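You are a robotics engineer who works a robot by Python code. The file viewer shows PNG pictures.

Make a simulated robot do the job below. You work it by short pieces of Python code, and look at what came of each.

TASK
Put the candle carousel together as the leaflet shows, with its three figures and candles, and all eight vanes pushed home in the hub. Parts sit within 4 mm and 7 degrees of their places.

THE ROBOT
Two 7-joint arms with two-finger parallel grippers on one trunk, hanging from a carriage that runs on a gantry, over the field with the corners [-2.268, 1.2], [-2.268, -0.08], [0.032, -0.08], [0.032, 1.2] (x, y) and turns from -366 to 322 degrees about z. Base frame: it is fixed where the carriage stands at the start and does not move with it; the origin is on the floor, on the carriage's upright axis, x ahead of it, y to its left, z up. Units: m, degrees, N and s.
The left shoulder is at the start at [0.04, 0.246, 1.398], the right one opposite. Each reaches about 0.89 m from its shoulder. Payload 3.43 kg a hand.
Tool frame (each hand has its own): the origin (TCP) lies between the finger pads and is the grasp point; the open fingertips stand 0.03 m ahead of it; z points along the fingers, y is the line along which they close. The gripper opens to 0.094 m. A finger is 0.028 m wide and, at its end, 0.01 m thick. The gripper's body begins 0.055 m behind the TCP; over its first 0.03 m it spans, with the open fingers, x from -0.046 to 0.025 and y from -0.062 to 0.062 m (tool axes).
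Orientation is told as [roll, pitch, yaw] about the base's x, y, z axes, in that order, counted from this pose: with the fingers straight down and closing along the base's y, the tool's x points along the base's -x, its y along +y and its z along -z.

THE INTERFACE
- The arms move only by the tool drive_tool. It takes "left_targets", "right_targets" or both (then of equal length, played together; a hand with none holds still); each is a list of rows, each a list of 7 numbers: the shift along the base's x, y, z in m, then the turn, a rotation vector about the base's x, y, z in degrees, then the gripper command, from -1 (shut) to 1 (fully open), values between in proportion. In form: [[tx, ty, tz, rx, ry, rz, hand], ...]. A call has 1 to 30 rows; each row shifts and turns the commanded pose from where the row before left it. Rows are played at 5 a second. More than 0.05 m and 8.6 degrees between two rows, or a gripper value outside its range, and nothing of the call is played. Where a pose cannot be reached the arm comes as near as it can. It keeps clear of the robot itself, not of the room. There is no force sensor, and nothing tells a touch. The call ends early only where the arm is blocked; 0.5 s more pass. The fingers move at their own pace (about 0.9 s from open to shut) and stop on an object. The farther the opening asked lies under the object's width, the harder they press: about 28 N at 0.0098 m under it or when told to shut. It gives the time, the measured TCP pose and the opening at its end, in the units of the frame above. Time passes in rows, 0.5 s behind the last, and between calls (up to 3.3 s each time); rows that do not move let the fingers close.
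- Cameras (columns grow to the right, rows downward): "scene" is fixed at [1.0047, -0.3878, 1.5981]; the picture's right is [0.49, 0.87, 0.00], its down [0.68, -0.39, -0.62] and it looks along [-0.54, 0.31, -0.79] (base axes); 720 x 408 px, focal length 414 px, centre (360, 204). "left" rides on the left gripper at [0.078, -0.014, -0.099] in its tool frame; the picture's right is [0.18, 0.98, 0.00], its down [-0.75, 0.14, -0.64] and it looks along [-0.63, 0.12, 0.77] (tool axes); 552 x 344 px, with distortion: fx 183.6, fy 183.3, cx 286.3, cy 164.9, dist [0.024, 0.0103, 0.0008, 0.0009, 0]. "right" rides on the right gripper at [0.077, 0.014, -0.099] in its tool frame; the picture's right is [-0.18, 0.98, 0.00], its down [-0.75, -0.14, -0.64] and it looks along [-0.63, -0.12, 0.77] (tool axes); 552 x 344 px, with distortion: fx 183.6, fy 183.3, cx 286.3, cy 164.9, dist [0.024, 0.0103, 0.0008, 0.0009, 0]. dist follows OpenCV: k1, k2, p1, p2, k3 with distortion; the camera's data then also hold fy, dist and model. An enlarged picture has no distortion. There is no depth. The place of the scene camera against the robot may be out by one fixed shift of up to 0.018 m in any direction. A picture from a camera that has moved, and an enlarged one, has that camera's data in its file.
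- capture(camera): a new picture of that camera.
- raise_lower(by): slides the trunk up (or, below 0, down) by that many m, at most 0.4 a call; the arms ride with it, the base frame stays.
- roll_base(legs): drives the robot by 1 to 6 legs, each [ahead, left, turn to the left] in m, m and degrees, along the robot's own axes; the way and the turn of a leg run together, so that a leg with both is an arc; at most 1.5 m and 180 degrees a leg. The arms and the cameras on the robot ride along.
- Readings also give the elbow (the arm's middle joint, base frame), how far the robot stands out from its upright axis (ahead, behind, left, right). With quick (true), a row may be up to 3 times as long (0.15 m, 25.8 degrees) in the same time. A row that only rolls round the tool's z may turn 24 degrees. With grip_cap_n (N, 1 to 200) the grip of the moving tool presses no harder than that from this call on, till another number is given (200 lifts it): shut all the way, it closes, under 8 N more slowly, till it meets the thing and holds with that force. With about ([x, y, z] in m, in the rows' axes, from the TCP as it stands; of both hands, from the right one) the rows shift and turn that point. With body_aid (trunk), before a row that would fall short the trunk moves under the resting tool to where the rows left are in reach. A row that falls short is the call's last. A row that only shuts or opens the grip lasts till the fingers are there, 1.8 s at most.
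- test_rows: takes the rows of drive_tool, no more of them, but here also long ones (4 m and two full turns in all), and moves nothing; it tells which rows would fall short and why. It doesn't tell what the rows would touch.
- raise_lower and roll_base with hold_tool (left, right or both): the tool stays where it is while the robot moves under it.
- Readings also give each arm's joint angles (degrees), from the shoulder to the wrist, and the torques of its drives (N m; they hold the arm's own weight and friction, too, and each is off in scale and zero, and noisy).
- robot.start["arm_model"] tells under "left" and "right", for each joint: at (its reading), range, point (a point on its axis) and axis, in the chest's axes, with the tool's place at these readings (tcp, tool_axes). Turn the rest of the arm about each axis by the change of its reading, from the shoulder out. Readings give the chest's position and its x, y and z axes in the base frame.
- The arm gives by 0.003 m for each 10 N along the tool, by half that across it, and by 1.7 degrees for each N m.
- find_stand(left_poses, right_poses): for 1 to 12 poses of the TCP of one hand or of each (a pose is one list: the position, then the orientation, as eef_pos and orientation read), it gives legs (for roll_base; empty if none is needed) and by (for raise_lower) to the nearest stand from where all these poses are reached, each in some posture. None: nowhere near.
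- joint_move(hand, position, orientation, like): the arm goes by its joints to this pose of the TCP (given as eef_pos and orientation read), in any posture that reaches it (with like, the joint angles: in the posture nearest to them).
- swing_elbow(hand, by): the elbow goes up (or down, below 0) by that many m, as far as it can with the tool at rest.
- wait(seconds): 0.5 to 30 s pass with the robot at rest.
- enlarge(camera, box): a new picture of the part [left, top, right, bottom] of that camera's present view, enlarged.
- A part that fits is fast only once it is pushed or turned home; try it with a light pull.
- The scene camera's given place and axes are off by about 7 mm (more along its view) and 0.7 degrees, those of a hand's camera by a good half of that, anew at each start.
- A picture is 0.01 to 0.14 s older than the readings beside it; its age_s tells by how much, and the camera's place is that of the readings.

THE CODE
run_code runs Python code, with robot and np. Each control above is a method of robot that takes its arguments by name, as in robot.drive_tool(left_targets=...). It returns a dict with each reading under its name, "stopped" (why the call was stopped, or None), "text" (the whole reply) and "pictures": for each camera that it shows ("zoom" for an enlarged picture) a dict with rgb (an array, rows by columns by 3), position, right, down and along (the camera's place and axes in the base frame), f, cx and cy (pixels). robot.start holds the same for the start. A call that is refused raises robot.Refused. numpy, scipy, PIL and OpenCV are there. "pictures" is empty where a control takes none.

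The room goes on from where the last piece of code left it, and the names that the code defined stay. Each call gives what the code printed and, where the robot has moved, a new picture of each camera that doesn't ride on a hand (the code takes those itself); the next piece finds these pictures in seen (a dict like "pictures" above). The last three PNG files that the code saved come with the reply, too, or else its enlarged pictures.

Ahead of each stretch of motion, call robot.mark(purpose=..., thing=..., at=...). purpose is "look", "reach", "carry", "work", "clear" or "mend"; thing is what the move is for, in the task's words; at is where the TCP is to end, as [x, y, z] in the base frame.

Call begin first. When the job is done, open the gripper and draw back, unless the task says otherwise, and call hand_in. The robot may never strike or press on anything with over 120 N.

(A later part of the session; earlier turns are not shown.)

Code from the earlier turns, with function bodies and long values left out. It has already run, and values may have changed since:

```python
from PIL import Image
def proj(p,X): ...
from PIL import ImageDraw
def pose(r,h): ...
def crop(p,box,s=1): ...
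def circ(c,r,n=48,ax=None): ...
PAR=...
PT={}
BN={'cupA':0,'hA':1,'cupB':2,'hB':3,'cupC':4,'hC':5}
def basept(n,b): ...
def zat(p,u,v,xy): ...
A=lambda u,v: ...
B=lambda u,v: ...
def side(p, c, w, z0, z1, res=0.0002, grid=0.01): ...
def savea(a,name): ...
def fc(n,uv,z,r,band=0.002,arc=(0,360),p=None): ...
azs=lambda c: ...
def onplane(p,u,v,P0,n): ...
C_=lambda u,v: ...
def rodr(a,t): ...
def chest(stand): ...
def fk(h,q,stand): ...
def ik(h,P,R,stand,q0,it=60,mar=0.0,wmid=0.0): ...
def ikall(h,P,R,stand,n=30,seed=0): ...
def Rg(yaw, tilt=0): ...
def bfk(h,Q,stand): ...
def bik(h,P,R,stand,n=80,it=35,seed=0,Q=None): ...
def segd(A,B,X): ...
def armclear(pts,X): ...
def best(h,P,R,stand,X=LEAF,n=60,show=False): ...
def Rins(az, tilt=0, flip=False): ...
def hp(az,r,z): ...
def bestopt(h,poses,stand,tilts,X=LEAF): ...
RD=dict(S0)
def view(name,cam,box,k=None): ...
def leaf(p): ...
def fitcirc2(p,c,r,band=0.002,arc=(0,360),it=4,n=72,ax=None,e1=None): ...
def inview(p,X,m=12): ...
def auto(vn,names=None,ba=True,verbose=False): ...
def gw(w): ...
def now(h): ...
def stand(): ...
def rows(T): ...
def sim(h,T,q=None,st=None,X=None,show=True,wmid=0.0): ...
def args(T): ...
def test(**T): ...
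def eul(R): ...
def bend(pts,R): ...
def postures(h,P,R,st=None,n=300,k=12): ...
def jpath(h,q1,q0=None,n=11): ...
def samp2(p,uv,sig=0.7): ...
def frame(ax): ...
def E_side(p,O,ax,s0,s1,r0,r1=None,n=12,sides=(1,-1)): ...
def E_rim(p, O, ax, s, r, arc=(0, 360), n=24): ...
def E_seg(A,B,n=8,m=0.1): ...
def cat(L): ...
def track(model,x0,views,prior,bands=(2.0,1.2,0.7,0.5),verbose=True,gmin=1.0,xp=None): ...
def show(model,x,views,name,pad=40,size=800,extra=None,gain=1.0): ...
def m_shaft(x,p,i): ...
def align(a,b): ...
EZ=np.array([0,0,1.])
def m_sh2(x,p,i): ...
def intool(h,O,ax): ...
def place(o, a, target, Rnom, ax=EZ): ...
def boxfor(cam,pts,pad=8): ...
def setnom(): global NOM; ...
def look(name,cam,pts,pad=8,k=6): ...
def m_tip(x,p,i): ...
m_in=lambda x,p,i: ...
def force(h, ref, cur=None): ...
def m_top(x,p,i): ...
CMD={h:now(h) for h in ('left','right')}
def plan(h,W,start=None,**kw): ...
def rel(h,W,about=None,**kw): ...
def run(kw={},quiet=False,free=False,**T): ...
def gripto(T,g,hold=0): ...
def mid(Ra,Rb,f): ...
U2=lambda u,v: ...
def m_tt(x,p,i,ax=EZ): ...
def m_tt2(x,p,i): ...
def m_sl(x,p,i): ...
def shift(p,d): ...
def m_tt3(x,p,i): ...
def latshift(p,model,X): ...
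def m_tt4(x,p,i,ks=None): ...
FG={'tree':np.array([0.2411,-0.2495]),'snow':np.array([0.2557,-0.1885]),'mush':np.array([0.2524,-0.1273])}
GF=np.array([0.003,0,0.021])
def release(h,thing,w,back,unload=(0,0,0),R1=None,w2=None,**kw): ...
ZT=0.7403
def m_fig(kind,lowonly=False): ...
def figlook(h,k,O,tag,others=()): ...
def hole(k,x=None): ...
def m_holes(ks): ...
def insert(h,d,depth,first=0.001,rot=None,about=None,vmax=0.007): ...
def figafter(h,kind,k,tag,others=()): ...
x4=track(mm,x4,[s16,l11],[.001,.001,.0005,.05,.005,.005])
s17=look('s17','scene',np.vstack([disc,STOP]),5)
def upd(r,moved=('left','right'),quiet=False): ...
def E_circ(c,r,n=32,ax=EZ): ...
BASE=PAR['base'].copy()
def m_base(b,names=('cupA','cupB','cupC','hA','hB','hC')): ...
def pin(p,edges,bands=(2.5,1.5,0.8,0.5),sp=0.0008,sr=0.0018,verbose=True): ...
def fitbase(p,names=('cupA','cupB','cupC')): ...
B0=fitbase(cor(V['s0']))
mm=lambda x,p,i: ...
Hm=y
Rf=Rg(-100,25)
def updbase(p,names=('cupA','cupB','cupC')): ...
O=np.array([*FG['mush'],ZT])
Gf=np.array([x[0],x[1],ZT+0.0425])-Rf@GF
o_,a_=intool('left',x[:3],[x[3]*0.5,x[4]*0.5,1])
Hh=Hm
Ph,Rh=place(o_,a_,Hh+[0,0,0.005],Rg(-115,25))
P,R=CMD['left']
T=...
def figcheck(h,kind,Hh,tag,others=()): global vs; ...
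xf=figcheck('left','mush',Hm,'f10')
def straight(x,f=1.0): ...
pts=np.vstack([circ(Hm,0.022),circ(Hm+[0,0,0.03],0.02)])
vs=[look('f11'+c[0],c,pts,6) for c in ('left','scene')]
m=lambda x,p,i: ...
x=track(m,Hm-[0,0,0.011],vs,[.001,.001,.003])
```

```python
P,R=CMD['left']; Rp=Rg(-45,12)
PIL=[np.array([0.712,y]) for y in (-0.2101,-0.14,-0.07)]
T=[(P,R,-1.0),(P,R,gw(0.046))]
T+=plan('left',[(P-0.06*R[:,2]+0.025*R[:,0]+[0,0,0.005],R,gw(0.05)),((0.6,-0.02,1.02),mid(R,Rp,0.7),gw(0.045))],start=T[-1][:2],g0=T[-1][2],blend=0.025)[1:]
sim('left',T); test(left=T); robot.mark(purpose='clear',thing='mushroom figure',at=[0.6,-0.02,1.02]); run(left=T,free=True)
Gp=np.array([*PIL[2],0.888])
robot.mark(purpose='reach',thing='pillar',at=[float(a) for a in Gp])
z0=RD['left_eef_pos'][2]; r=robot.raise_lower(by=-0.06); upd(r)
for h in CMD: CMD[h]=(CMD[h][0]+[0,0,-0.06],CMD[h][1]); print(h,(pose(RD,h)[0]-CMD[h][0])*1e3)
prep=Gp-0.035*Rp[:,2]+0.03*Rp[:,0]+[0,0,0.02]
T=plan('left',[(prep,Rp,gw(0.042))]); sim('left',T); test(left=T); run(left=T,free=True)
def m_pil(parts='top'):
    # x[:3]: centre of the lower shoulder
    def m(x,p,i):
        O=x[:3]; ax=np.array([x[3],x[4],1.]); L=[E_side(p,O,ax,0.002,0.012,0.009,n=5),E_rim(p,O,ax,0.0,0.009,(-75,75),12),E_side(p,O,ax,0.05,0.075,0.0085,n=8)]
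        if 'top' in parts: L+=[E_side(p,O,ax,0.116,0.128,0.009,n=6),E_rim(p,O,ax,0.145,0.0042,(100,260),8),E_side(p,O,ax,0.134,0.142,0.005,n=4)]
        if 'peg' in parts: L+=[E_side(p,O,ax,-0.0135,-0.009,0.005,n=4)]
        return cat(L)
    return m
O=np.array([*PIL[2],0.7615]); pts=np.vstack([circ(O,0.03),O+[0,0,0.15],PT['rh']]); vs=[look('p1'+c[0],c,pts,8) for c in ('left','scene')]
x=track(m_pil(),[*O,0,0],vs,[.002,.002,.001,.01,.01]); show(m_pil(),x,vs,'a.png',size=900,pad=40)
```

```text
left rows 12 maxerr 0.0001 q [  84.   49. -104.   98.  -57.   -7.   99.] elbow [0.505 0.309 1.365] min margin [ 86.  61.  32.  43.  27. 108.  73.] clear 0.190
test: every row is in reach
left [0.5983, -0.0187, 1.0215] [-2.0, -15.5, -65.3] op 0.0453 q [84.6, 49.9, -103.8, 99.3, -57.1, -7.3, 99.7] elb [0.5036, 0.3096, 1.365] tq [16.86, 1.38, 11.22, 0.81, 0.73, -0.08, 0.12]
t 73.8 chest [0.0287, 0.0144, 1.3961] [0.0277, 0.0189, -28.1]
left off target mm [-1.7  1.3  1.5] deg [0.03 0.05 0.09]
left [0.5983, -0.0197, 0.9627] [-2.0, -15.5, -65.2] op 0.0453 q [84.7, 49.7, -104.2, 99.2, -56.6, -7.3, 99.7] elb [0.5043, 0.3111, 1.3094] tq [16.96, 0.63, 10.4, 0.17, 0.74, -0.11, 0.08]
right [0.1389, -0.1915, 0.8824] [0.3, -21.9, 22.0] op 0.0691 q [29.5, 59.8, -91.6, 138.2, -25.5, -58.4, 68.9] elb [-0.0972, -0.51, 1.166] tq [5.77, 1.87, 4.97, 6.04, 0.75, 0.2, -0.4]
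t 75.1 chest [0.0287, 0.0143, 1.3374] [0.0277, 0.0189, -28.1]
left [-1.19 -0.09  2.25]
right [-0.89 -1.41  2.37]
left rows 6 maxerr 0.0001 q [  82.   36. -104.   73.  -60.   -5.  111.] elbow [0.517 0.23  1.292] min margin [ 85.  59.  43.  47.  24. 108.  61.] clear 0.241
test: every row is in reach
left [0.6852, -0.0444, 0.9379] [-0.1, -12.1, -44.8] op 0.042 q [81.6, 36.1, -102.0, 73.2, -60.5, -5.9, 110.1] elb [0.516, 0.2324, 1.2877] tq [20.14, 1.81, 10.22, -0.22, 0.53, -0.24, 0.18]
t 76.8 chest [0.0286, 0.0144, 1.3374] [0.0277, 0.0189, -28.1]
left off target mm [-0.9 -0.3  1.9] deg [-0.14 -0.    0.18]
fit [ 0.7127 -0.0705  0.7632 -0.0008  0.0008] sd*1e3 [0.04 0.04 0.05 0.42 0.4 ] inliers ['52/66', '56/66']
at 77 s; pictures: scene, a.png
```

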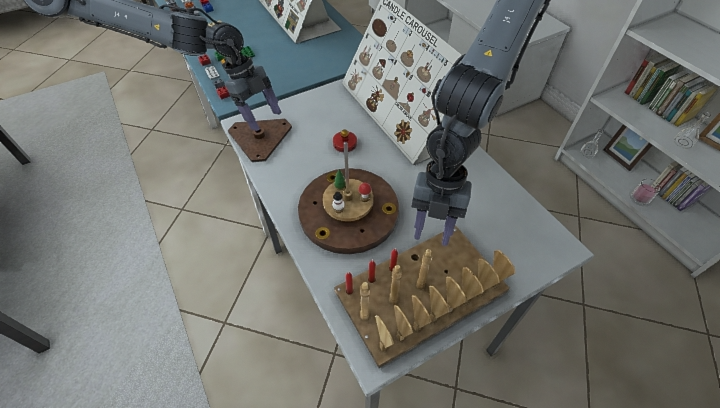

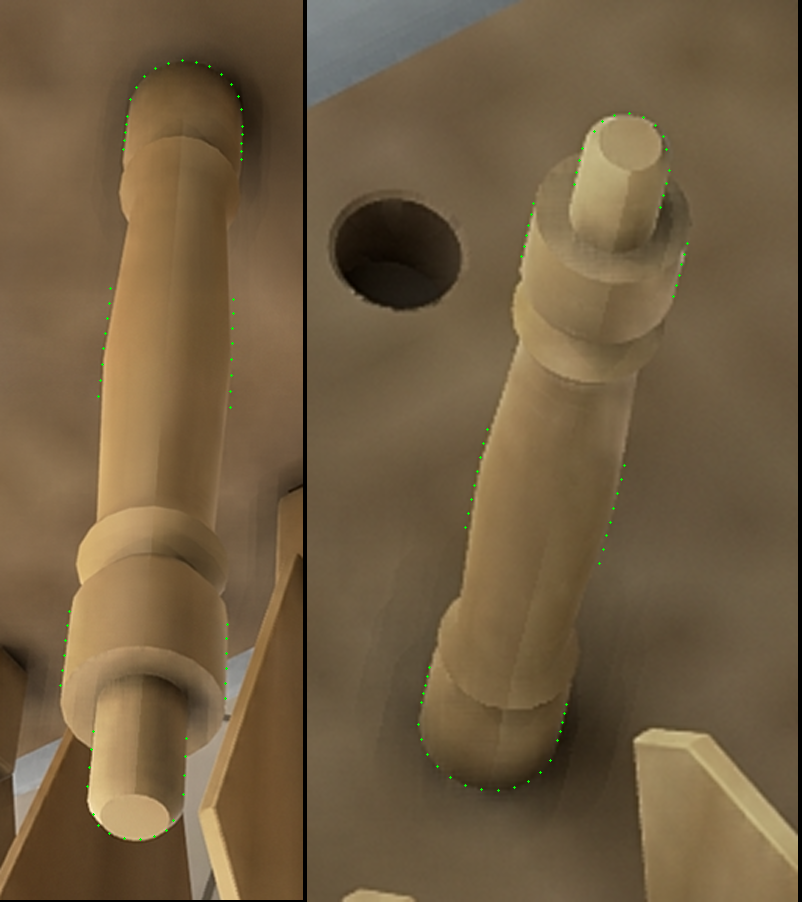

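```python
def grab(h,G,R,w,thing,pre=None,lo=0.0,hi=1.0,kw={}):
    W=([(pre,R,gw(w+0.004))] if pre is not None else [])+[(G,R,gw(w))]
    T=gripto(plan(h,W,vend=0.006,blend=0.01),-1.0,1); robot.mark(purpose='reach',thing=thing,at=[float(a) for a in G]); run(kw=kw,**{h:T}); assert lo<RD[h+'_opening']<hi
def carry(h,thing,o,a,Rn,vias,target,lift,final_dz,blend=0.015,vend=0.005,check=True):
    P,R=CMD[h]; Ph,Rh=place(o,a,target,Rn); W=[(P+np.array(lift),R)]; O0=P+np.array(lift)+R@o
    pts=[O0]+[np.array(v,float) for v in vias]; L=np.cumsum([np.linalg.norm(b-a_) for a_,b in zip(pts,pts[1:])])
    for v,l in zip(pts[1:],L):
        Rv=mid(R,Rh,l/L[-1]); W.append((v-Rv@o,Rv))
    W.append((Ph,Rh)); T=plan(h,W,blend=blend,vend=vend)
    print(' '.join(str((t[0]+t[1]@o).round(3)) for t in T)); sim(h,T)
    Rw,n=args({h:T}); txt=robot.test_rows(**{h+'_targets':Rw[h]})['text'] if n<=30 else 'every'; assert txt.startswith('every'),txt
    robot.mark(purpose='carry',thing=thing,at=[float(v) for v in Ph+[0,0,final_dz]]); run(free=True,**{h:T})
Gp=np.array([*PIL[2],0.891]); grab('left',Gp,Rp,0.034,'pillar',Gp-0.015*Rp[:,2]+0.006*Rp[:,0],0.015,0.019)
o_,a_=intool('left',[*PIL[2],0.7615],EZ); o_[1]=0; print(o_,a_)
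Hh=basept('hB',BASE)
carry('left','pillar',o_,a_,Rg(-65,12),[(0.52,0.0,0.82),(Hh[0]+0.02,Hh[1]+0.02,0.82),Hh+[0,0,0.045]],Hh+[0,0,0.021],[0,0,0.05],-0.021)
def pilcheck(Hh,tag,cams):
    global vs
    P,R=now('left'); O=P+R@o_; ax=R@a_; pts=np.vstack([circ(Hh,0.03),O+[0,0,0.08]]); vs=[]
    for c in cams:
        p=look(tag+c[0],c,pts if c=='scene' else np.vstack([pts,circ(Hh,0.06)]),8); vs.append(pin(p,lambda q:cat([m_base(BASE),E_rim(q,Hh,EZ,0,0.0057,(-110,110),24)]),bands=(1.8,1.0,0.5)))
    m=m_pil('peg'); x=track(m,[*O,ax[0],ax[1]],vs,[.002,.002,.001,.005,.005],bands=(1.5,1.0,0.6,0.4)); tip=x[:3]-0.015*np.array([x[3],x[4],1])
    print('pred',O,'hole',Hh,'tip to go mm',((Hh-tip)*1e3).round(2))
    show(lambda x,p,i:tuple(a[np.linalg.norm(m(x,p,i)[0]-Hh,axis=1)<0.05] for a in m(x,p,i)),x,vs,'a.png',size=600,pad=30,extra=np.vstack([circ(Hh,0.0057,16)])); return x,tip
xf,tip=pilcheck(Hh,'p2',('left','scene','right'))
```

```text
left [0.7119, -0.0705, 0.8897] [0.0, -12.3, -45.0] op 0.0169 q [77.8, 26.4, -105.1, 55.8, -55.0, -0.9, 104.8] elb [0.5106, 0.1774, 1.2631] tq [21.53, 2.06, 8.52, -0.76, 0.56, -0.18, 0.08]
t 79.2 chest [0.0283, 0.0156, 1.3376] [0.0277, 0.0189, -28.1]
left off target mm [-0.1 -0.5 -1.3] deg [-0.21 -0.21 -0.  ]
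[0.0276 0.     0.1252] [-0.213 -0.    -0.977]
[ 0.711 -0.069  0.763] [ 0.711 -0.069  0.772] [ 0.711 -0.069  0.796] [ 0.687 -0.061  0.814] [ 0.65  -0.047  0.815] [ 0.613 -0.034  0.817] [ 0.576 -0.02   0.818] [ 0.539 -0.007  0.819] [ 0.502 -0.001  0.82 ] [ 0.47  -0.004  0.82 ] [ 0.442 -0.006  0.82 ] [ 0.421 -0.013  0.817] [ 0.41  -0.025  0.81 ] [ 0.407 -0.027  0.798] [ 0.407 -0.027  0.79 ] [ 0.407 -0.027  0.787]
left rows 15 maxerr 0.0001 q [  76.   42. -108.  123.  -62.  -31.  127.] elbow [0.507 0.271 1.263] min margin [87. 50. 39. 18. 19. 84. 42.] clear 0.201
left [0.4059, -0.0254, 0.9143] [-0.2, -12.4, -64.9] op 0.0169 q [74.9, 42.5, -107.3, 122.7, -61.2, -31.7, 126.3] elb [0.5037, 0.2717, 1.2607] tq [13.87, 1.95, 9.41, 3.34, 0.48, -0.27, 0.11]
t 82.5 chest [0.0288, 0.0144, 1.3406] [0.0277, 0.0189, -28.1]
left off target mm [-1.6  1.7 -0.9] deg [-0.17  0.13  0.06]
fit [-0.0001 -0.0002 -0.0013 -0.0002  0.0021  0.0032] sd*1e3 [0.19 0.25 0.25 1.64 1.55 0.67] inliers ['47/180']
fit [ 0.     -0.0016 -0.0003  0.0027  0.0017  0.0024] sd*1e3 [0.37 0.22 0.35 0.84 0.65 0.56] inliers ['109/180']
fit [ 0.4059 -0.0264  0.7861 -0.0005  0.0036] sd*1e3 [0.03 0.03 0.06 1.09 1.26] inliers ['30/46', '44/46', '32/46']
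pred [ 0.4055 -0.0255  0.7861] hole [ 0.4074 -0.0268  0.766 ] tip to go mm [ 1.48 -0.4  -5.03]
at 83 s; pictures: scene, a.png
```

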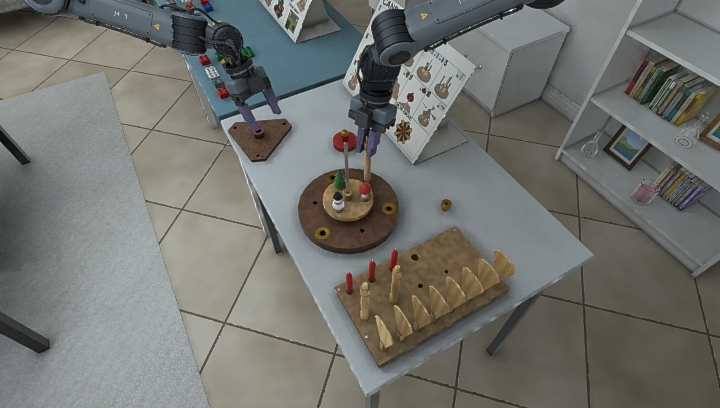

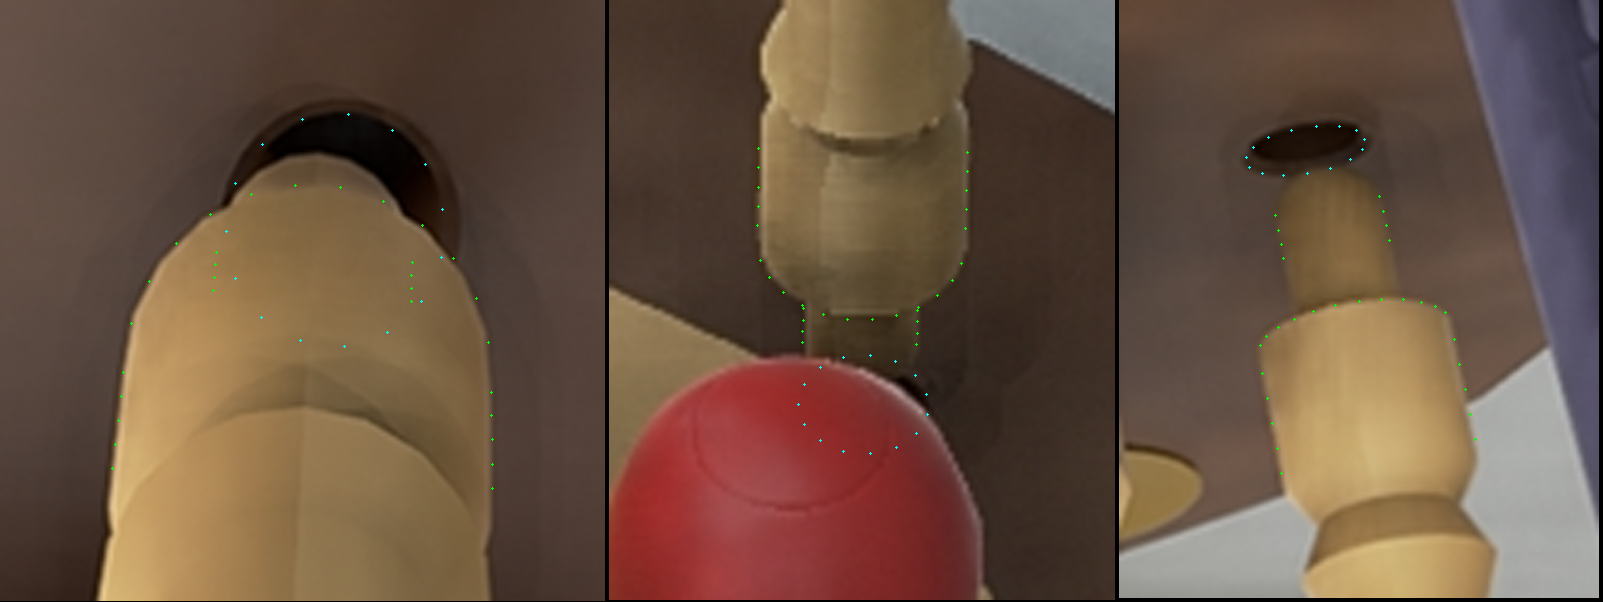

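```python
def m_base(b,names=('cupA','cupB','cupC')):
    return cat([E_circ(basept(n,b),0.017 if n[0]=='c' else 0.0063,40 if n[0]=='c' else 12) for n in names])
insert('left',[0.0015,-0.0006,-0.005],0.0162,first=0.0015)
def pilafter(Hh,tag,cams):
    pts=np.vstack([circ(Hh,0.03),Hh+[0,0,0.1]]); vs=[pin(look(tag+c[0],c,pts if c=='scene' else np.vstack([pts,circ(Hh,0.06)]),8),lambda q:m_base(BASE),verbose=False) for c in cams]
    m=m_pil(''); x=track(m,[*Hh,0,0],vs,[.002,.002,.003,.01,.01],bands=(2.5,1.5,1.0,0.6,0.4)); print('shoulder from hole mm',((x[:3]-Hh)*1e3).round(2))
    show(lambda x,p,i:tuple(a[np.linalg.norm(m(x,p,i)[0]-Hh,axis=1)<0.04] for a in m(x,p,i)),x,vs,'a.png',size=500,pad=30)
pilafter(Hh,'p3',('scene','right'))
```

```text
left [0.4081, -0.0272, 0.8946] [-0.2, -12.4, -64.9] op 0.0169 q [74.5, 41.9, -109.5, 120.5, -57.8, -32.1, 123.8] elb [0.5032, 0.2734, 1.2548] tq [13.6, 1.0, 9.4, 3.09, 0.19, -0.19, 0.17]
t 84.2 chest [0.0286, 0.0149, 1.3358] [0.0277, 0.0189, -28.1]
left off target mm [-0.4 -0.   0.9] deg [-0.12  0.09  0.04]
force [ 0.1 -0.2  0.5]
fit [ 0.4085 -0.0268  0.7652 -0.0009  0.0008] sd*1e3 [0.11 0.06 0.08 4.89 3.  ] inliers ['30/38', '23/38']
shoulder from hole mm [ 1.06  0.02 -0.84]
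Traceback (most recent call last):
  File "code63", line 9, in <module>
    pilafter(Hh,'p3',('scene','right'))
    ~~~~~~~~^^^^^^^^^^^^^^^^^^^^^^^^^^^
  File "code63", line 8, in pilafter
    show(lambda x,p,i:tuple(a[np.linalg.norm(m(x,p,i)[0]-Hh,axis=1)<0.04] for a in m(x,p,i)),x,vs,'a.png',size=500,pad=30)
    ~~~~^^^^^^^^^^^^^^^^^^^^^^^^^^^^^^^^^^^^^^^^^^^^^^^^^^^^^^^^^^^^^^^^^^^^^^^^^^^^^^^^^^^^^^^^^^^^^^^^^^^^^^^^^^^^^^^^^^
  File "code25", line 52, in show
    a=np.array(im); ims.append(np.pad(a,((0,size+2-a.shape[0]),(0,4),(0,0))))
                               ~~~~~~^^^^^^^^^^^^^^^^^^^^^^^^^^^^^^^^^^^^^^^
ValueError: index can't contain negative values
at 84 s; pictures: scene, 376_zoom.png, 377_zoom.png, 378_zoom.png
```

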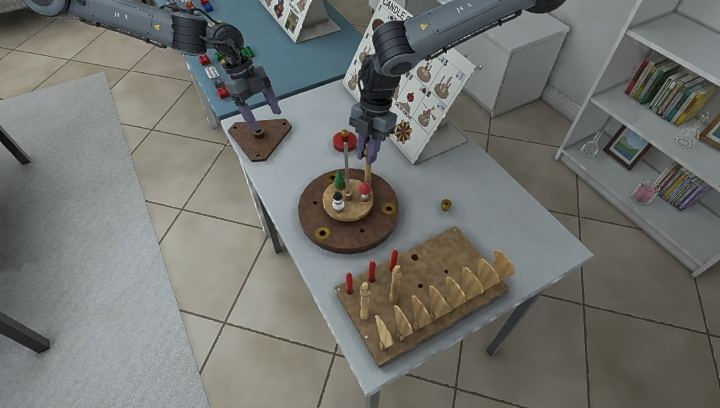

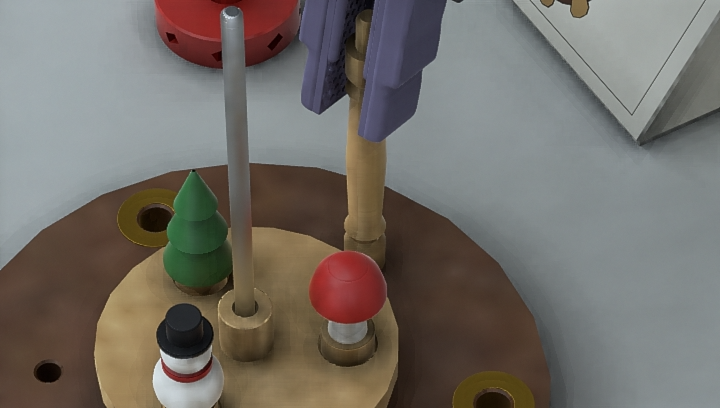

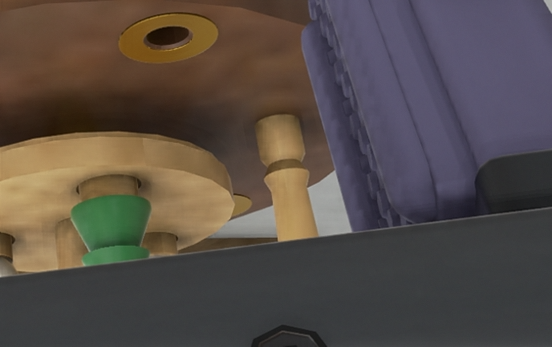

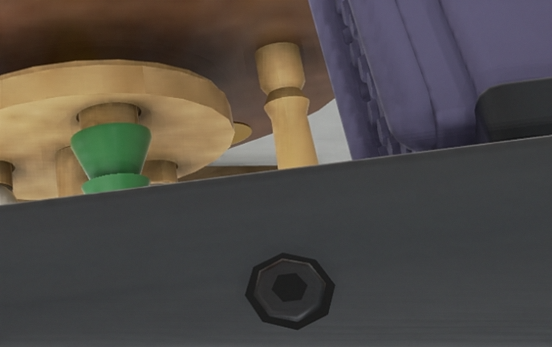

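```python
def show(model,x,views,name,pad=40,size=800,extra=None,gain=1.0):
    ims=[]
    for i,p in enumerate(views):
        X=model(x,p,i)[0]
        if extra is not None: X=np.vstack([X,extra])
        uv=proj(p,X); h,w=p['rgb'].shape[:2]; lo=np.round(np.maximum(uv.min(0)-pad,0)); hi=np.round(np.minimum(uv.max(0)+pad,[w,h]))
        if (hi-lo).min()<5: continue
        sc=min(size/(hi[1]-lo[1]),1900/len(views)/(hi[0]-lo[0]),8)
        q=crop(p,[*lo,*hi],sc); im=Image.fromarray(np.clip(q['rgb']*float(gain),0,255).astype(np.uint8)); d=ImageDraw.Draw(im); uv=proj(q,X); n=len(X)-(0 if extra is None else len(extra))
        for k,(u,v) in enumerate(uv): d.ellipse([u-1,v-1,u+1,v+1],fill=(0,255,0) if k<n else (0,255,255))
        ims.append(np.array(im))
    H=max(a.shape[0] for a in ims); savea(np.hstack([np.pad(a,((0,H-a.shape[0]),(0,4),(0,0))) for a in ims]),name)
def reach(h,thing,W,at,blend=0.025):
    T=plan(h,W,blend=blend,vend=0.009); sim(h,T); Rw,n=args({h:T}); txt=robot.test_rows(**{h+'_targets':Rw[h]})['text'] if n<=30 else 'every'; assert txt.startswith('every'),txt
    robot.mark(purpose='reach',thing=thing,at=[float(a) for a in at]); run(free=True,**{h:T})
def pillook(i,tag):
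    O=np.array([*PIL[i],0.7615]); pts=np.vstack([circ(O,0.02),O+[0,0,0.15]]); vs=[look(tag+c[0],c,pts,8) for c in ('left','scene')]
    x=track(m_pil(),[*O,0,0],vs,[.002,.002,.001,.01,.01]); show(m_pil(),x,vs,'a.png',size=700,pad=40); return x
P,R=CMD['left']
release('left','pillar',0.036,-0.055*R[:,2]+0.012*R[:,0]+[0,0,0.012],w2=0.04)
Gp=np.array([*PIL[1],0.891]); prep=Gp-0.035*Rp[:,2]+0.025*Rp[:,0]+[0,0,0.015]
reach('left','pillar',[((0.5,0.0,0.985),mid(R,Rp,0.4),gw(0.04)),(prep-0.02*Rp[:,2]+0.02*Rp[:,0]+[0,0,0.01],Rp,gw(0.04)),(prep,Rp,gw(0.04))],Gp)
x=pillook(1,'p4')
```

```text
left off target mm [-1.6  1.5 -1.6] deg [-0.21  0.05  0.14]
left rows 12 maxerr 0.0001 q [  82.   23. -104.   60.  -61.   -2.  111.] elbow [0.511 0.154 1.284] min margin [84. 46. 41. 13. 17. 88. 39.] clear 0.220
left [0.6901, -0.1182, 0.9349] [0.0, -11.9, -44.9] op 0.0398 q [81.5, 22.7, -102.7, 58.4, -61.1, -2.5, 109.9] elb [0.5122, 0.1515, 1.2816] tq [21.94, 1.33, 8.93, -0.49, 0.57, -0.28, 0.12]
t 89.0 chest [0.0285, 0.0148, 1.3372] [0.0277, 0.0189, -28.1]
left off target mm [ 0.5 -0.6 -0.1] deg [0.07 0.07 0.1 ]
fit [ 0.7124 -0.1408  0.7637  0.0004  0.0005] sd*1e3 [0.04 0.04 0.06 0.43 0.4 ] inliers ['48/66', '36/66']
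at 89 s; pictures: scene, a.png
```

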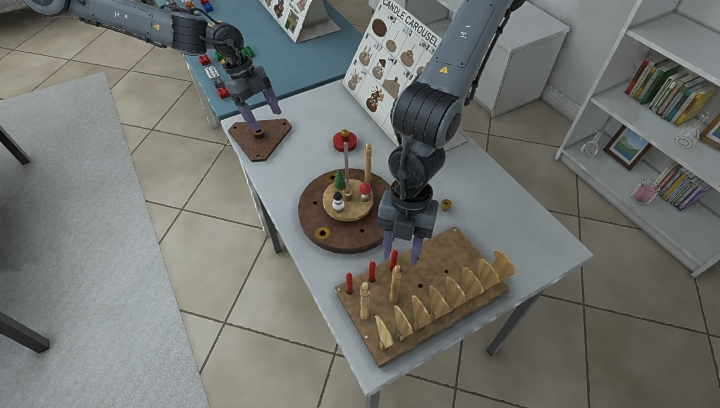

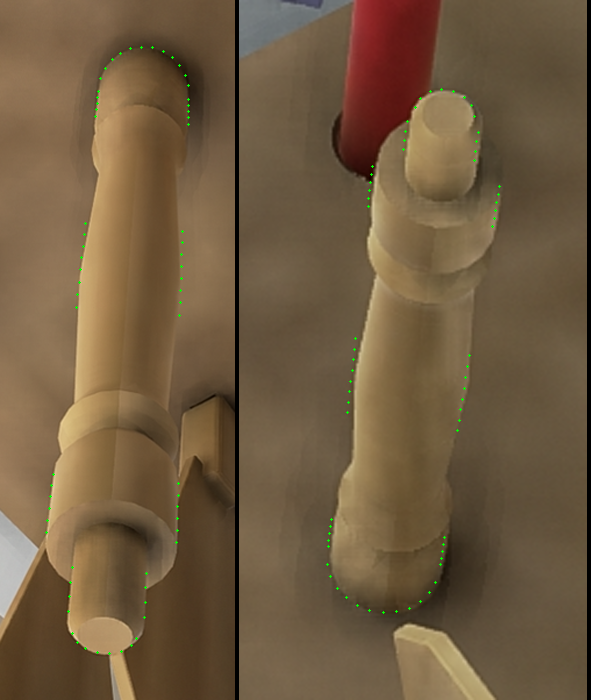

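```python
Gp=np.array([0.712,-0.1403,0.891]); grab('left',Gp,Rp,0.034,'pillar',Gp-0.015*Rp[:,2]+0.006*Rp[:,0],0.015,0.019)
o_,a_=intool('left',[0.712,-0.1403,0.7615],EZ); o_[1]=0; print(o_,a_)
Hh=basept('hC',BASE)
carry('left','pillar',o_,a_,Rg(-50,12),[(0.62,-0.17,0.885),(0.47,-0.215,0.885),Hh+[0.003,-0.008,0.1]],Hh+[0,0,0.021],[0,0,0.125],-0.021)
def pilcheck(Hh,tag,cams):
    global vs
    P,R=now('left'); O=P+R@o_; ax=R@a_; pts=np.vstack([circ(Hh,0.03),O+[0,0,0.08]]); vs=[]
    for c in cams:
        p=look(tag+c[0],c,pts if c=='scene' else np.vstack([pts,circ(Hh,0.06)]),8)
        if c=='scene': 
            p=look(tag+c[0],c,np.vstack([pts,circ(np.array([*BASE[:3]]),0.12)]),4); updbase(p,[n for n in ('cupA','cupB','cupC') if n not in HID]); 
        vs.append(p)
    Hh=basept(min(BN,key=lambda n:np.linalg.norm(basept(n,BASE)-Hh)),BASE)
    vs=[pin(p,lambda q:cat([m_base(BASE),E_rim(q,Hh,EZ,0,0.0063,(-100,100),24)]),bands=(1.8,1.0,0.5)) for p in vs]
    m=m_pil('peg'); x=track(m,[*O,ax[0],ax[1]],vs,[.002,.002,.001,.005,.005],bands=(1.5,1.0,0.6,0.4)); tip=x[:3]-0.015*np.array([x[3],x[4],1])
    print('pred',O,'hole',Hh,'tip to go mm',((Hh-tip)*1e3).round(2))
    show(lambda x,p,i:tuple(a[np.linalg.norm(m(x,p,i)[0]-Hh,axis=1)<0.05] for a in m(x,p,i)),x,vs,'a.png',size=600,pad=30,extra=np.vstack([circ(Hh,0.0063,16)])); return x,Hh-tip
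HID=['cupC']
xf,d=pilcheck(Hh,'p5',('left','scene','right'))
```

```text
left [0.711, -0.1397, 0.8912] [0.1, -12.1, -45.1] op 0.0169 q [76.8, 11.7, -105.6, 37.1, -56.7, 3.7, 102.5] elb [0.4878, 0.0919, 1.2551] tq [23.32, 0.34, 6.52, -0.86, 0.5, -0.14, 0.21]
t 91.0 chest [0.0285, 0.0148, 1.3371] [0.0277, 0.0189, -28.1]
left off target mm [-1.   0.6  0.2] deg [-0.   -0.14 -0.08]
[0.0261 0.     0.1271] [-0.2096  0.0017 -0.9778]
[ 0.713 -0.141  0.761] [ 0.713 -0.141  0.771] [ 0.713 -0.141  0.793] [ 0.713 -0.141  0.83 ] [ 0.713 -0.141  0.868] [ 0.689 -0.148  0.886] [ 0.652 -0.16   0.885] [ 0.616 -0.171  0.885] [ 0.579 -0.182  0.885] [ 0.543 -0.193  0.885] [ 0.506 -0.204  0.885] [ 0.469 -0.212  0.884] [ 0.437 -0.199  0.876] [ 0.409 -0.185  0.869] [ 0.397 -0.178  0.849] [ 0.396 -0.176  0.827] [ 0.396 -0.174  0.81 ] [ 0.395 -0.173  0.797] [ 0.395 -0.172  0.79 ] [ 0.395 -0.172  0.787]
left rows 19 maxerr 0.0001 q [  76.   15. -102.  102.  -71.  -28.  152.] elbow [0.493 0.114 1.247] min margin [82. 35. 42. 37.  5. 87. 15.] clear 0.236
left [0.3931, -0.1715, 0.918] [0.2, -12.1, -50.2] op 0.0169 q [81.0, 13.7, -108.7, 102.5, -66.2, -24.0, 154.4] elb [0.4966, 0.0971, 1.2728] tq [16.31, -0.1, 9.96, 1.18, 0.35, -0.34, 0.1]
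t 95.1 chest [0.0289, 0.017, 1.3372] [0.0277, 0.0189, -28.1]
left off target mm [-0.7 -0.6  1.3] deg [ 0.06 -0.08 -0.16]
fit [ 0.4429 -0.1026 -1.1349] sd*1e3 [0.04 0.04 0.47] inliers ['78/80']
base moved mm/mrad [-0.3  -0.15  3.34]
fit [-0.0014  0.0007  0.0012 -0.0001 -0.0008 -0.0018] sd*1e3 [0.19 0.25 0.3  1.69 1.6  0.64] inliers ['33/144']
fit [ 0.0002 -0.0008  0.0001 -0.0055  0.0006  0.0021] sd*1e3 [0.31 0.32 0.36 0.93 0.8  0.85] inliers ['92/144']
fit [ 0.3937 -0.1716  0.7884 -0.0039 -0.0016] sd*1e3 [0.04 0.03 0.06 1.82 1.47] inliers ['31/46', '38/46', '29/46']
pred [ 0.3942 -0.1721  0.7883] hole [ 0.3949 -0.1717  0.766 ] tip to go mm [ 1.16 -0.2  -7.34]
at 95 s; pictures: scene, a.png
```

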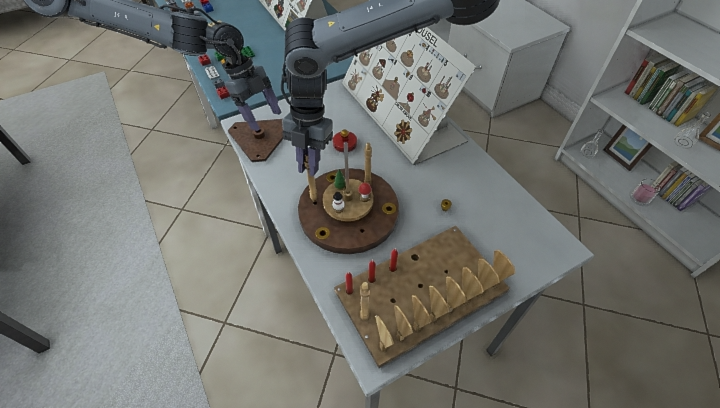

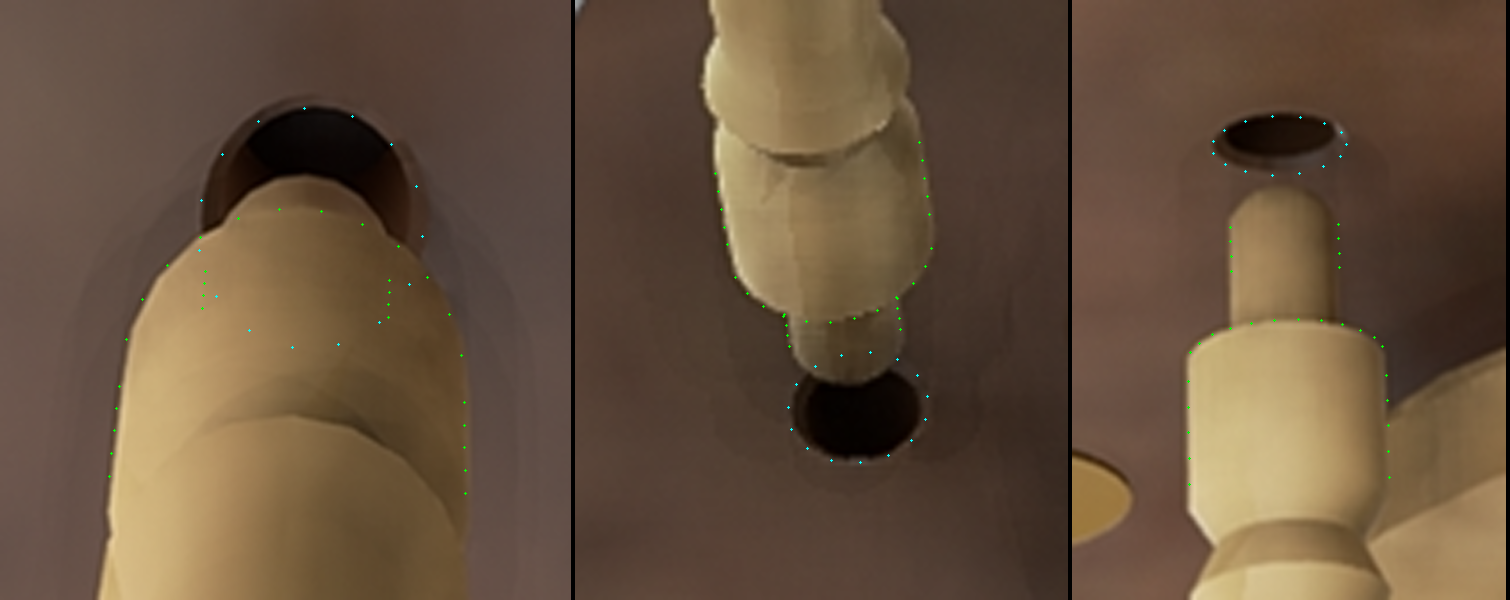

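```python
insert('left',[0.001,-0.0002,-0.0068],0.0162,first=0.002)
pilafter(Hh,'p6',('scene','right'))
```

```text
left [0.3941, -0.1719, 0.896] [0.1, -12.1, -50.2] op 0.0169 q [78.7, 13.5, -110.0, 100.0, -63.7, -25.5, 151.7] elb [0.4938, 0.1027, 1.2613] tq [15.25, -0.45, 9.74, 0.91, 0.19, -0.23, 0.11]
t 96.5 chest [0.029, 0.017, 1.3373] [0.0277, 0.0189, -28.1]
left off target mm [-0.5 -0.6  1.9] deg [-0.02  0.02 -0.13]
force [ 0.2 -0.   1.6]
fit [ 0.3943 -0.1713  0.7658  0.0024  0.0008] sd*1e3 [0.1  0.05 0.07 3.59 1.21] inliers ['35/38', '30/38']
shoulder from hole mm [-0.34  0.35 -0.24]
at 97 s; pictures: scene, a.png
```

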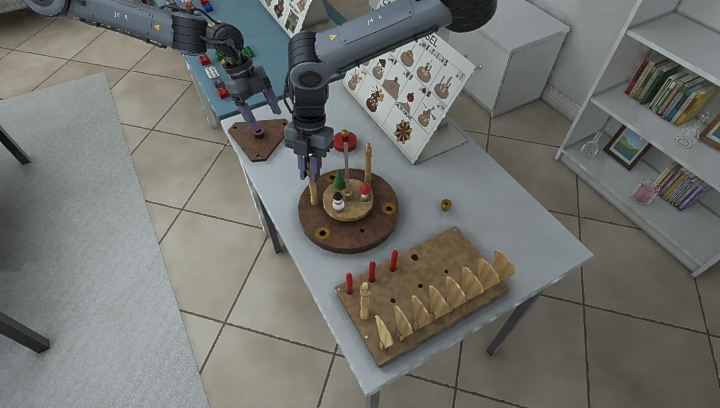

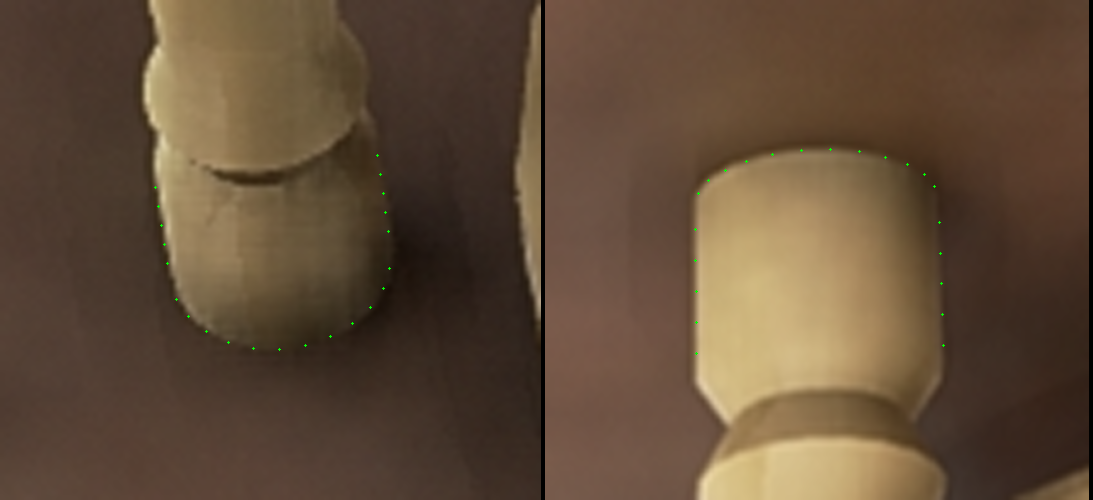

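```python
P,R=CMD['left']; Rp2=Rg(-45,24)
Gp=np.array([*PIL[0],0.884])-Rp2@[0,0,0.006]; print(best('left',Gp,Rp2,stand())[:2])
release('left','pillar',0.036,-0.05*R[:,2]+[0,0,0.025],w2=0.04)
prep=Gp-0.035*Rp2[:,2]+0.02*Rp2[:,0]+[0,0,0.02]
reach('left','pillar',[((0.46,-0.19,0.985),mid(R,Rp2,0.2),gw(0.04)),(prep-0.02*Rp2[:,2]+0.02*Rp2[:,0]+[0,0,0.015],Rp2,gw(0.04)),(prep,Rp2,gw(0.04))],Gp)
x=pillook(0,'p7')
```

```text
(np.float64(32.904887716326144), array([ 67.1599,   9.9049, -79.846 ,  36.4424, -49.5248, -18.3311,  87.3575]))
left off target mm [-0.2  0.6  0.5] deg [-0.1  -0.04 -0.13]
left rows 12 maxerr 0.0001 q [  83.   19. -109.   62.  -47.   -8.  117.] elbow [0.507 0.134 1.285] min margin [82. 38. 38. 36. 12. 95. 13.] clear 0.255
left [0.6874, -0.1847, 0.9325] [-0.2, -24.1, -45.0] op 0.0398 q [81.6, 19.6, -108.0, 61.8, -46.4, -8.1, 116.0] elb [0.5077, 0.1349, 1.2847] tq [22.12, 0.96, 9.63, -0.71, 0.99, -0.4, 0.08]
t 101.5 chest [0.0278, 0.0155, 1.3421] [0.0277, 0.0189, -28.1]
left off target mm [ 0.1  0.7 -0.8] deg [-0.2   0.06 -0.08]
fit [ 0.7127 -0.2101  0.763   0.0063 -0.0046] sd*1e3 [0.04 0.04 0.07 0.63 0.51] inliers ['49/66', '53/66']
at 101 s; pictures: scene, a.png
```

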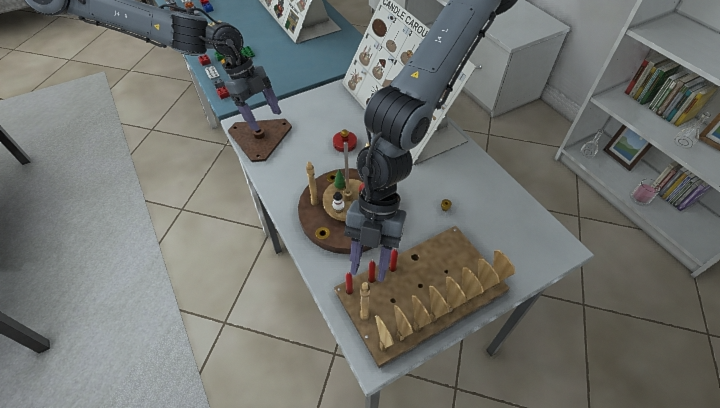

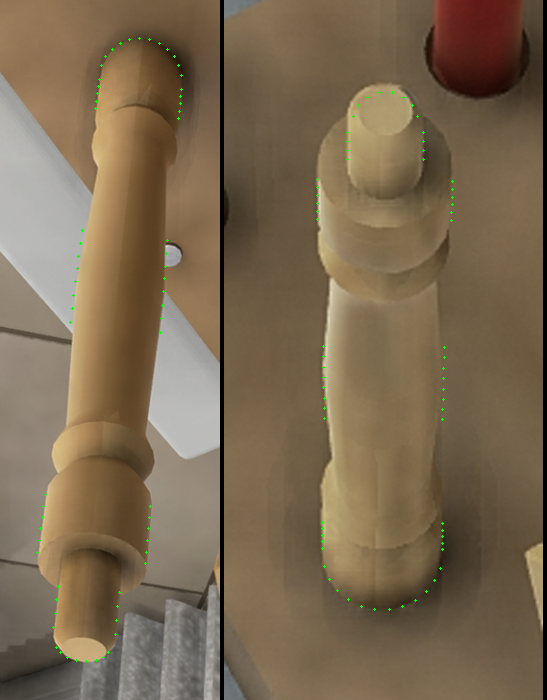

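```python
Gp=np.array([0.7122,-0.2100,0.884])-Rp2@[0,0,0.006]; grab('left',Gp,Rp2,0.034,'pillar',Gp-0.015*Rp2[:,2]+0.004*Rp2[:,0],0.015,0.019)
o_,a_=intool('left',[0.7122,-0.21,0.7615],EZ); o_[1]=0; print(o_,a_)
Hh=basept('hA',BASE)
carry('left','pillar',o_,a_,Rg(-85,24),[(0.62,-0.165,0.885),Hh+[0.012,-0.005,0.1]],Hh+[0,0,0.021],[0,0,0.125],-0.021)
xf,d=pilcheck(Hh,'p8',('left','scene'))
```

```text
left [0.71, -0.208, 0.8905] [-0.2, -24.0, -45.0] op 0.0169 q [76.0, 9.0, -109.4, 40.2, -42.5, -0.8, 109.4] elb [0.4783, 0.0793, 1.25] tq [23.07, -0.17, 7.29, -1.57, 0.96, -0.19, 0.15]
t 103.5 chest [0.0278, 0.0156, 1.3421] [0.0277, 0.0189, -28.1]
left off target mm [-0.5  0.3  1. ] deg [-0.13  0.13 -0.08]
[0.0498 0.     0.1191] [-0.4067 -0.0032 -0.9135]
[ 0.713 -0.21   0.76 ] [ 0.713 -0.21   0.77 ] [ 0.713 -0.21   0.792] [ 0.713 -0.21   0.827] [ 0.713 -0.21   0.864] [ 0.694 -0.201  0.885] [ 0.662 -0.186  0.885] [ 0.63  -0.17   0.885] [ 0.6   -0.153  0.88 ] [ 0.572 -0.135  0.874] [ 0.547 -0.12   0.868] [ 0.536 -0.114  0.847] [ 0.532 -0.113  0.826] [ 0.53  -0.112  0.809] [ 0.528 -0.111  0.797] [ 0.527 -0.11   0.79 ] [ 0.527 -0.11   0.787]
left rows 16 maxerr 0.0001 q [  82.   40. -113.  100.  -39.  -11.   87.] elbow [0.513 0.255 1.289] min margin [ 80.  32.  34.  39.  30. 104.  58.] clear 0.235
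left [0.5268, -0.1072, 0.9155] [-0.1, -24.1, -85.1] op 0.0169 q [85.0, 39.4, -116.0, 101.3, -37.5, -9.9, 89.3] elb [0.5155, 0.2498, 1.2974] tq [16.56, 0.83, 10.8, 0.81, 1.05, -0.03, 0.08]
t 107.0 chest [0.0283, 0.0142, 1.3342] [0.0277, 0.0189, -28.1]
left off target mm [ 0.1 -0.  -0.5] deg [-0.09 -0.1  -0.14]
fit [ 0.4428 -0.1026 -1.1362] sd*1e3 [0.04 0.04 0.43] inliers ['80/80']
base moved mm/mrad [-0.45 -0.12  1.98]
fit [-0.0005  0.0004 -0.0008  0.0005  0.0014  0.006 ] sd*1e3 [0.24 0.14 0.27 1.49 1.51 0.61] inliers ['55/144']
fit [ 0.5269 -0.1098  0.7872 -0.0028  0.0025] sd*1e3 [0.03 0.04 0.08 0.79 1.43] inliers ['24/46', '41/46']
pred [ 0.5269 -0.1104  0.7865] hole [ 0.5264 -0.1102  0.766 ] tip to go mm [-0.54 -0.44 -6.15]
at 107 s; pictures: scene, a.png
```

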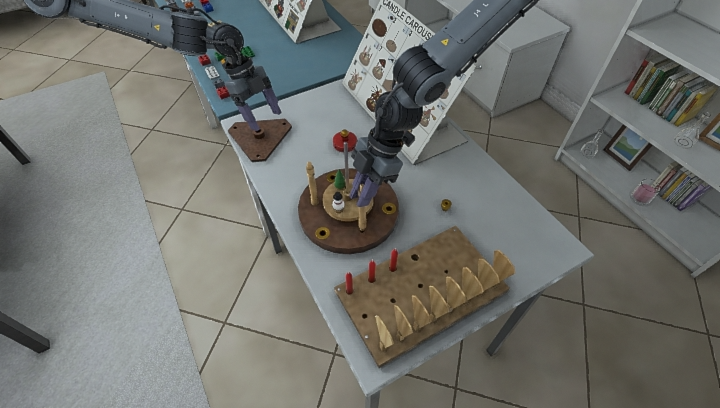

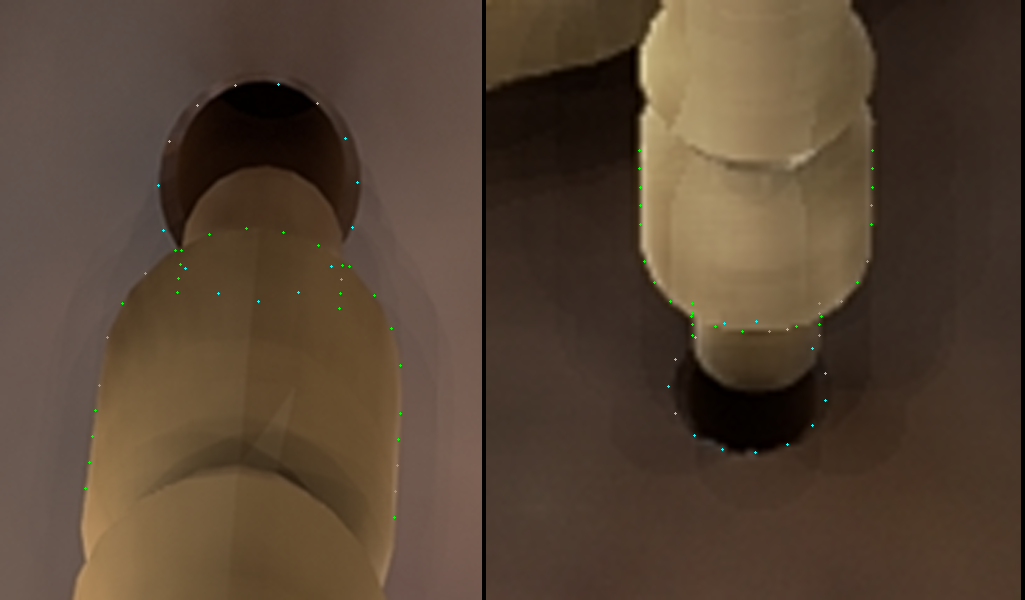

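```python
insert('left',[-0.0004,-0.0003,-0.006],0.0162,first=0.002)
pilafter(Hh,'p9',('scene','left'))
CAN=[np.array([0.6472,y]) for y in (-0.2103,-0.155,-0.0998)]
for nm,P_,ys in [('pick0',(*CAN[0],0.838),[-45]),('pick2',(*CAN[2],0.838),[-45]),('cupA',basept('cupA',BASE)+[0,0,0.075],[-45,-70,-100]),('cupB',basept('cupB',BASE)+[0,0,0.075],[-80,-110]),('cupC',basept('cupC',BASE)+[0,0,0.075],[-50,-70])]:
    print(nm,[[int(best('left',P_,Rg(y,t),stand())[0]) for t in (0,10,20)] for y in ys])
```

```text
left [0.5256, -0.1086, 0.8938] [0.0, -24.1, -85.1] op 0.0169 q [82.2, 38.4, -116.3, 98.8, -35.4, -10.4, 87.5] elb [0.5135, 0.248, 1.2814] tq [15.59, 0.72, 9.49, 0.61, 0.63, -0.17, 0.05]
t 108.4 chest [0.0284, 0.0142, 1.3344] [0.0277, 0.0189, -28.1]
left off target mm [-0.7 -1.1  0.1] deg [-0.06 -0.16 -0.06]
force [-0.2 -0.4  2.8]
fit [ 0.5266 -0.1099  0.7661  0.0018 -0.0003] sd*1e3 [0.03 0.04 0.08 0.75 1.49] inliers ['35/38', '27/38']
shoulder from hole mm [0.01 0.31 0.12]
pick0 [[12, 22, 33]]
pick2 [[26, 31, 39]]
cupA [[24, 26, 31], [21, 30, 39], [25, 30, 33]]
cupB [[27, 34, 40], [19, 26, 36]]
cupC [[19, 20, 24], [15, 21, 30]]
at 108 s; pictures: scene, a.png
```

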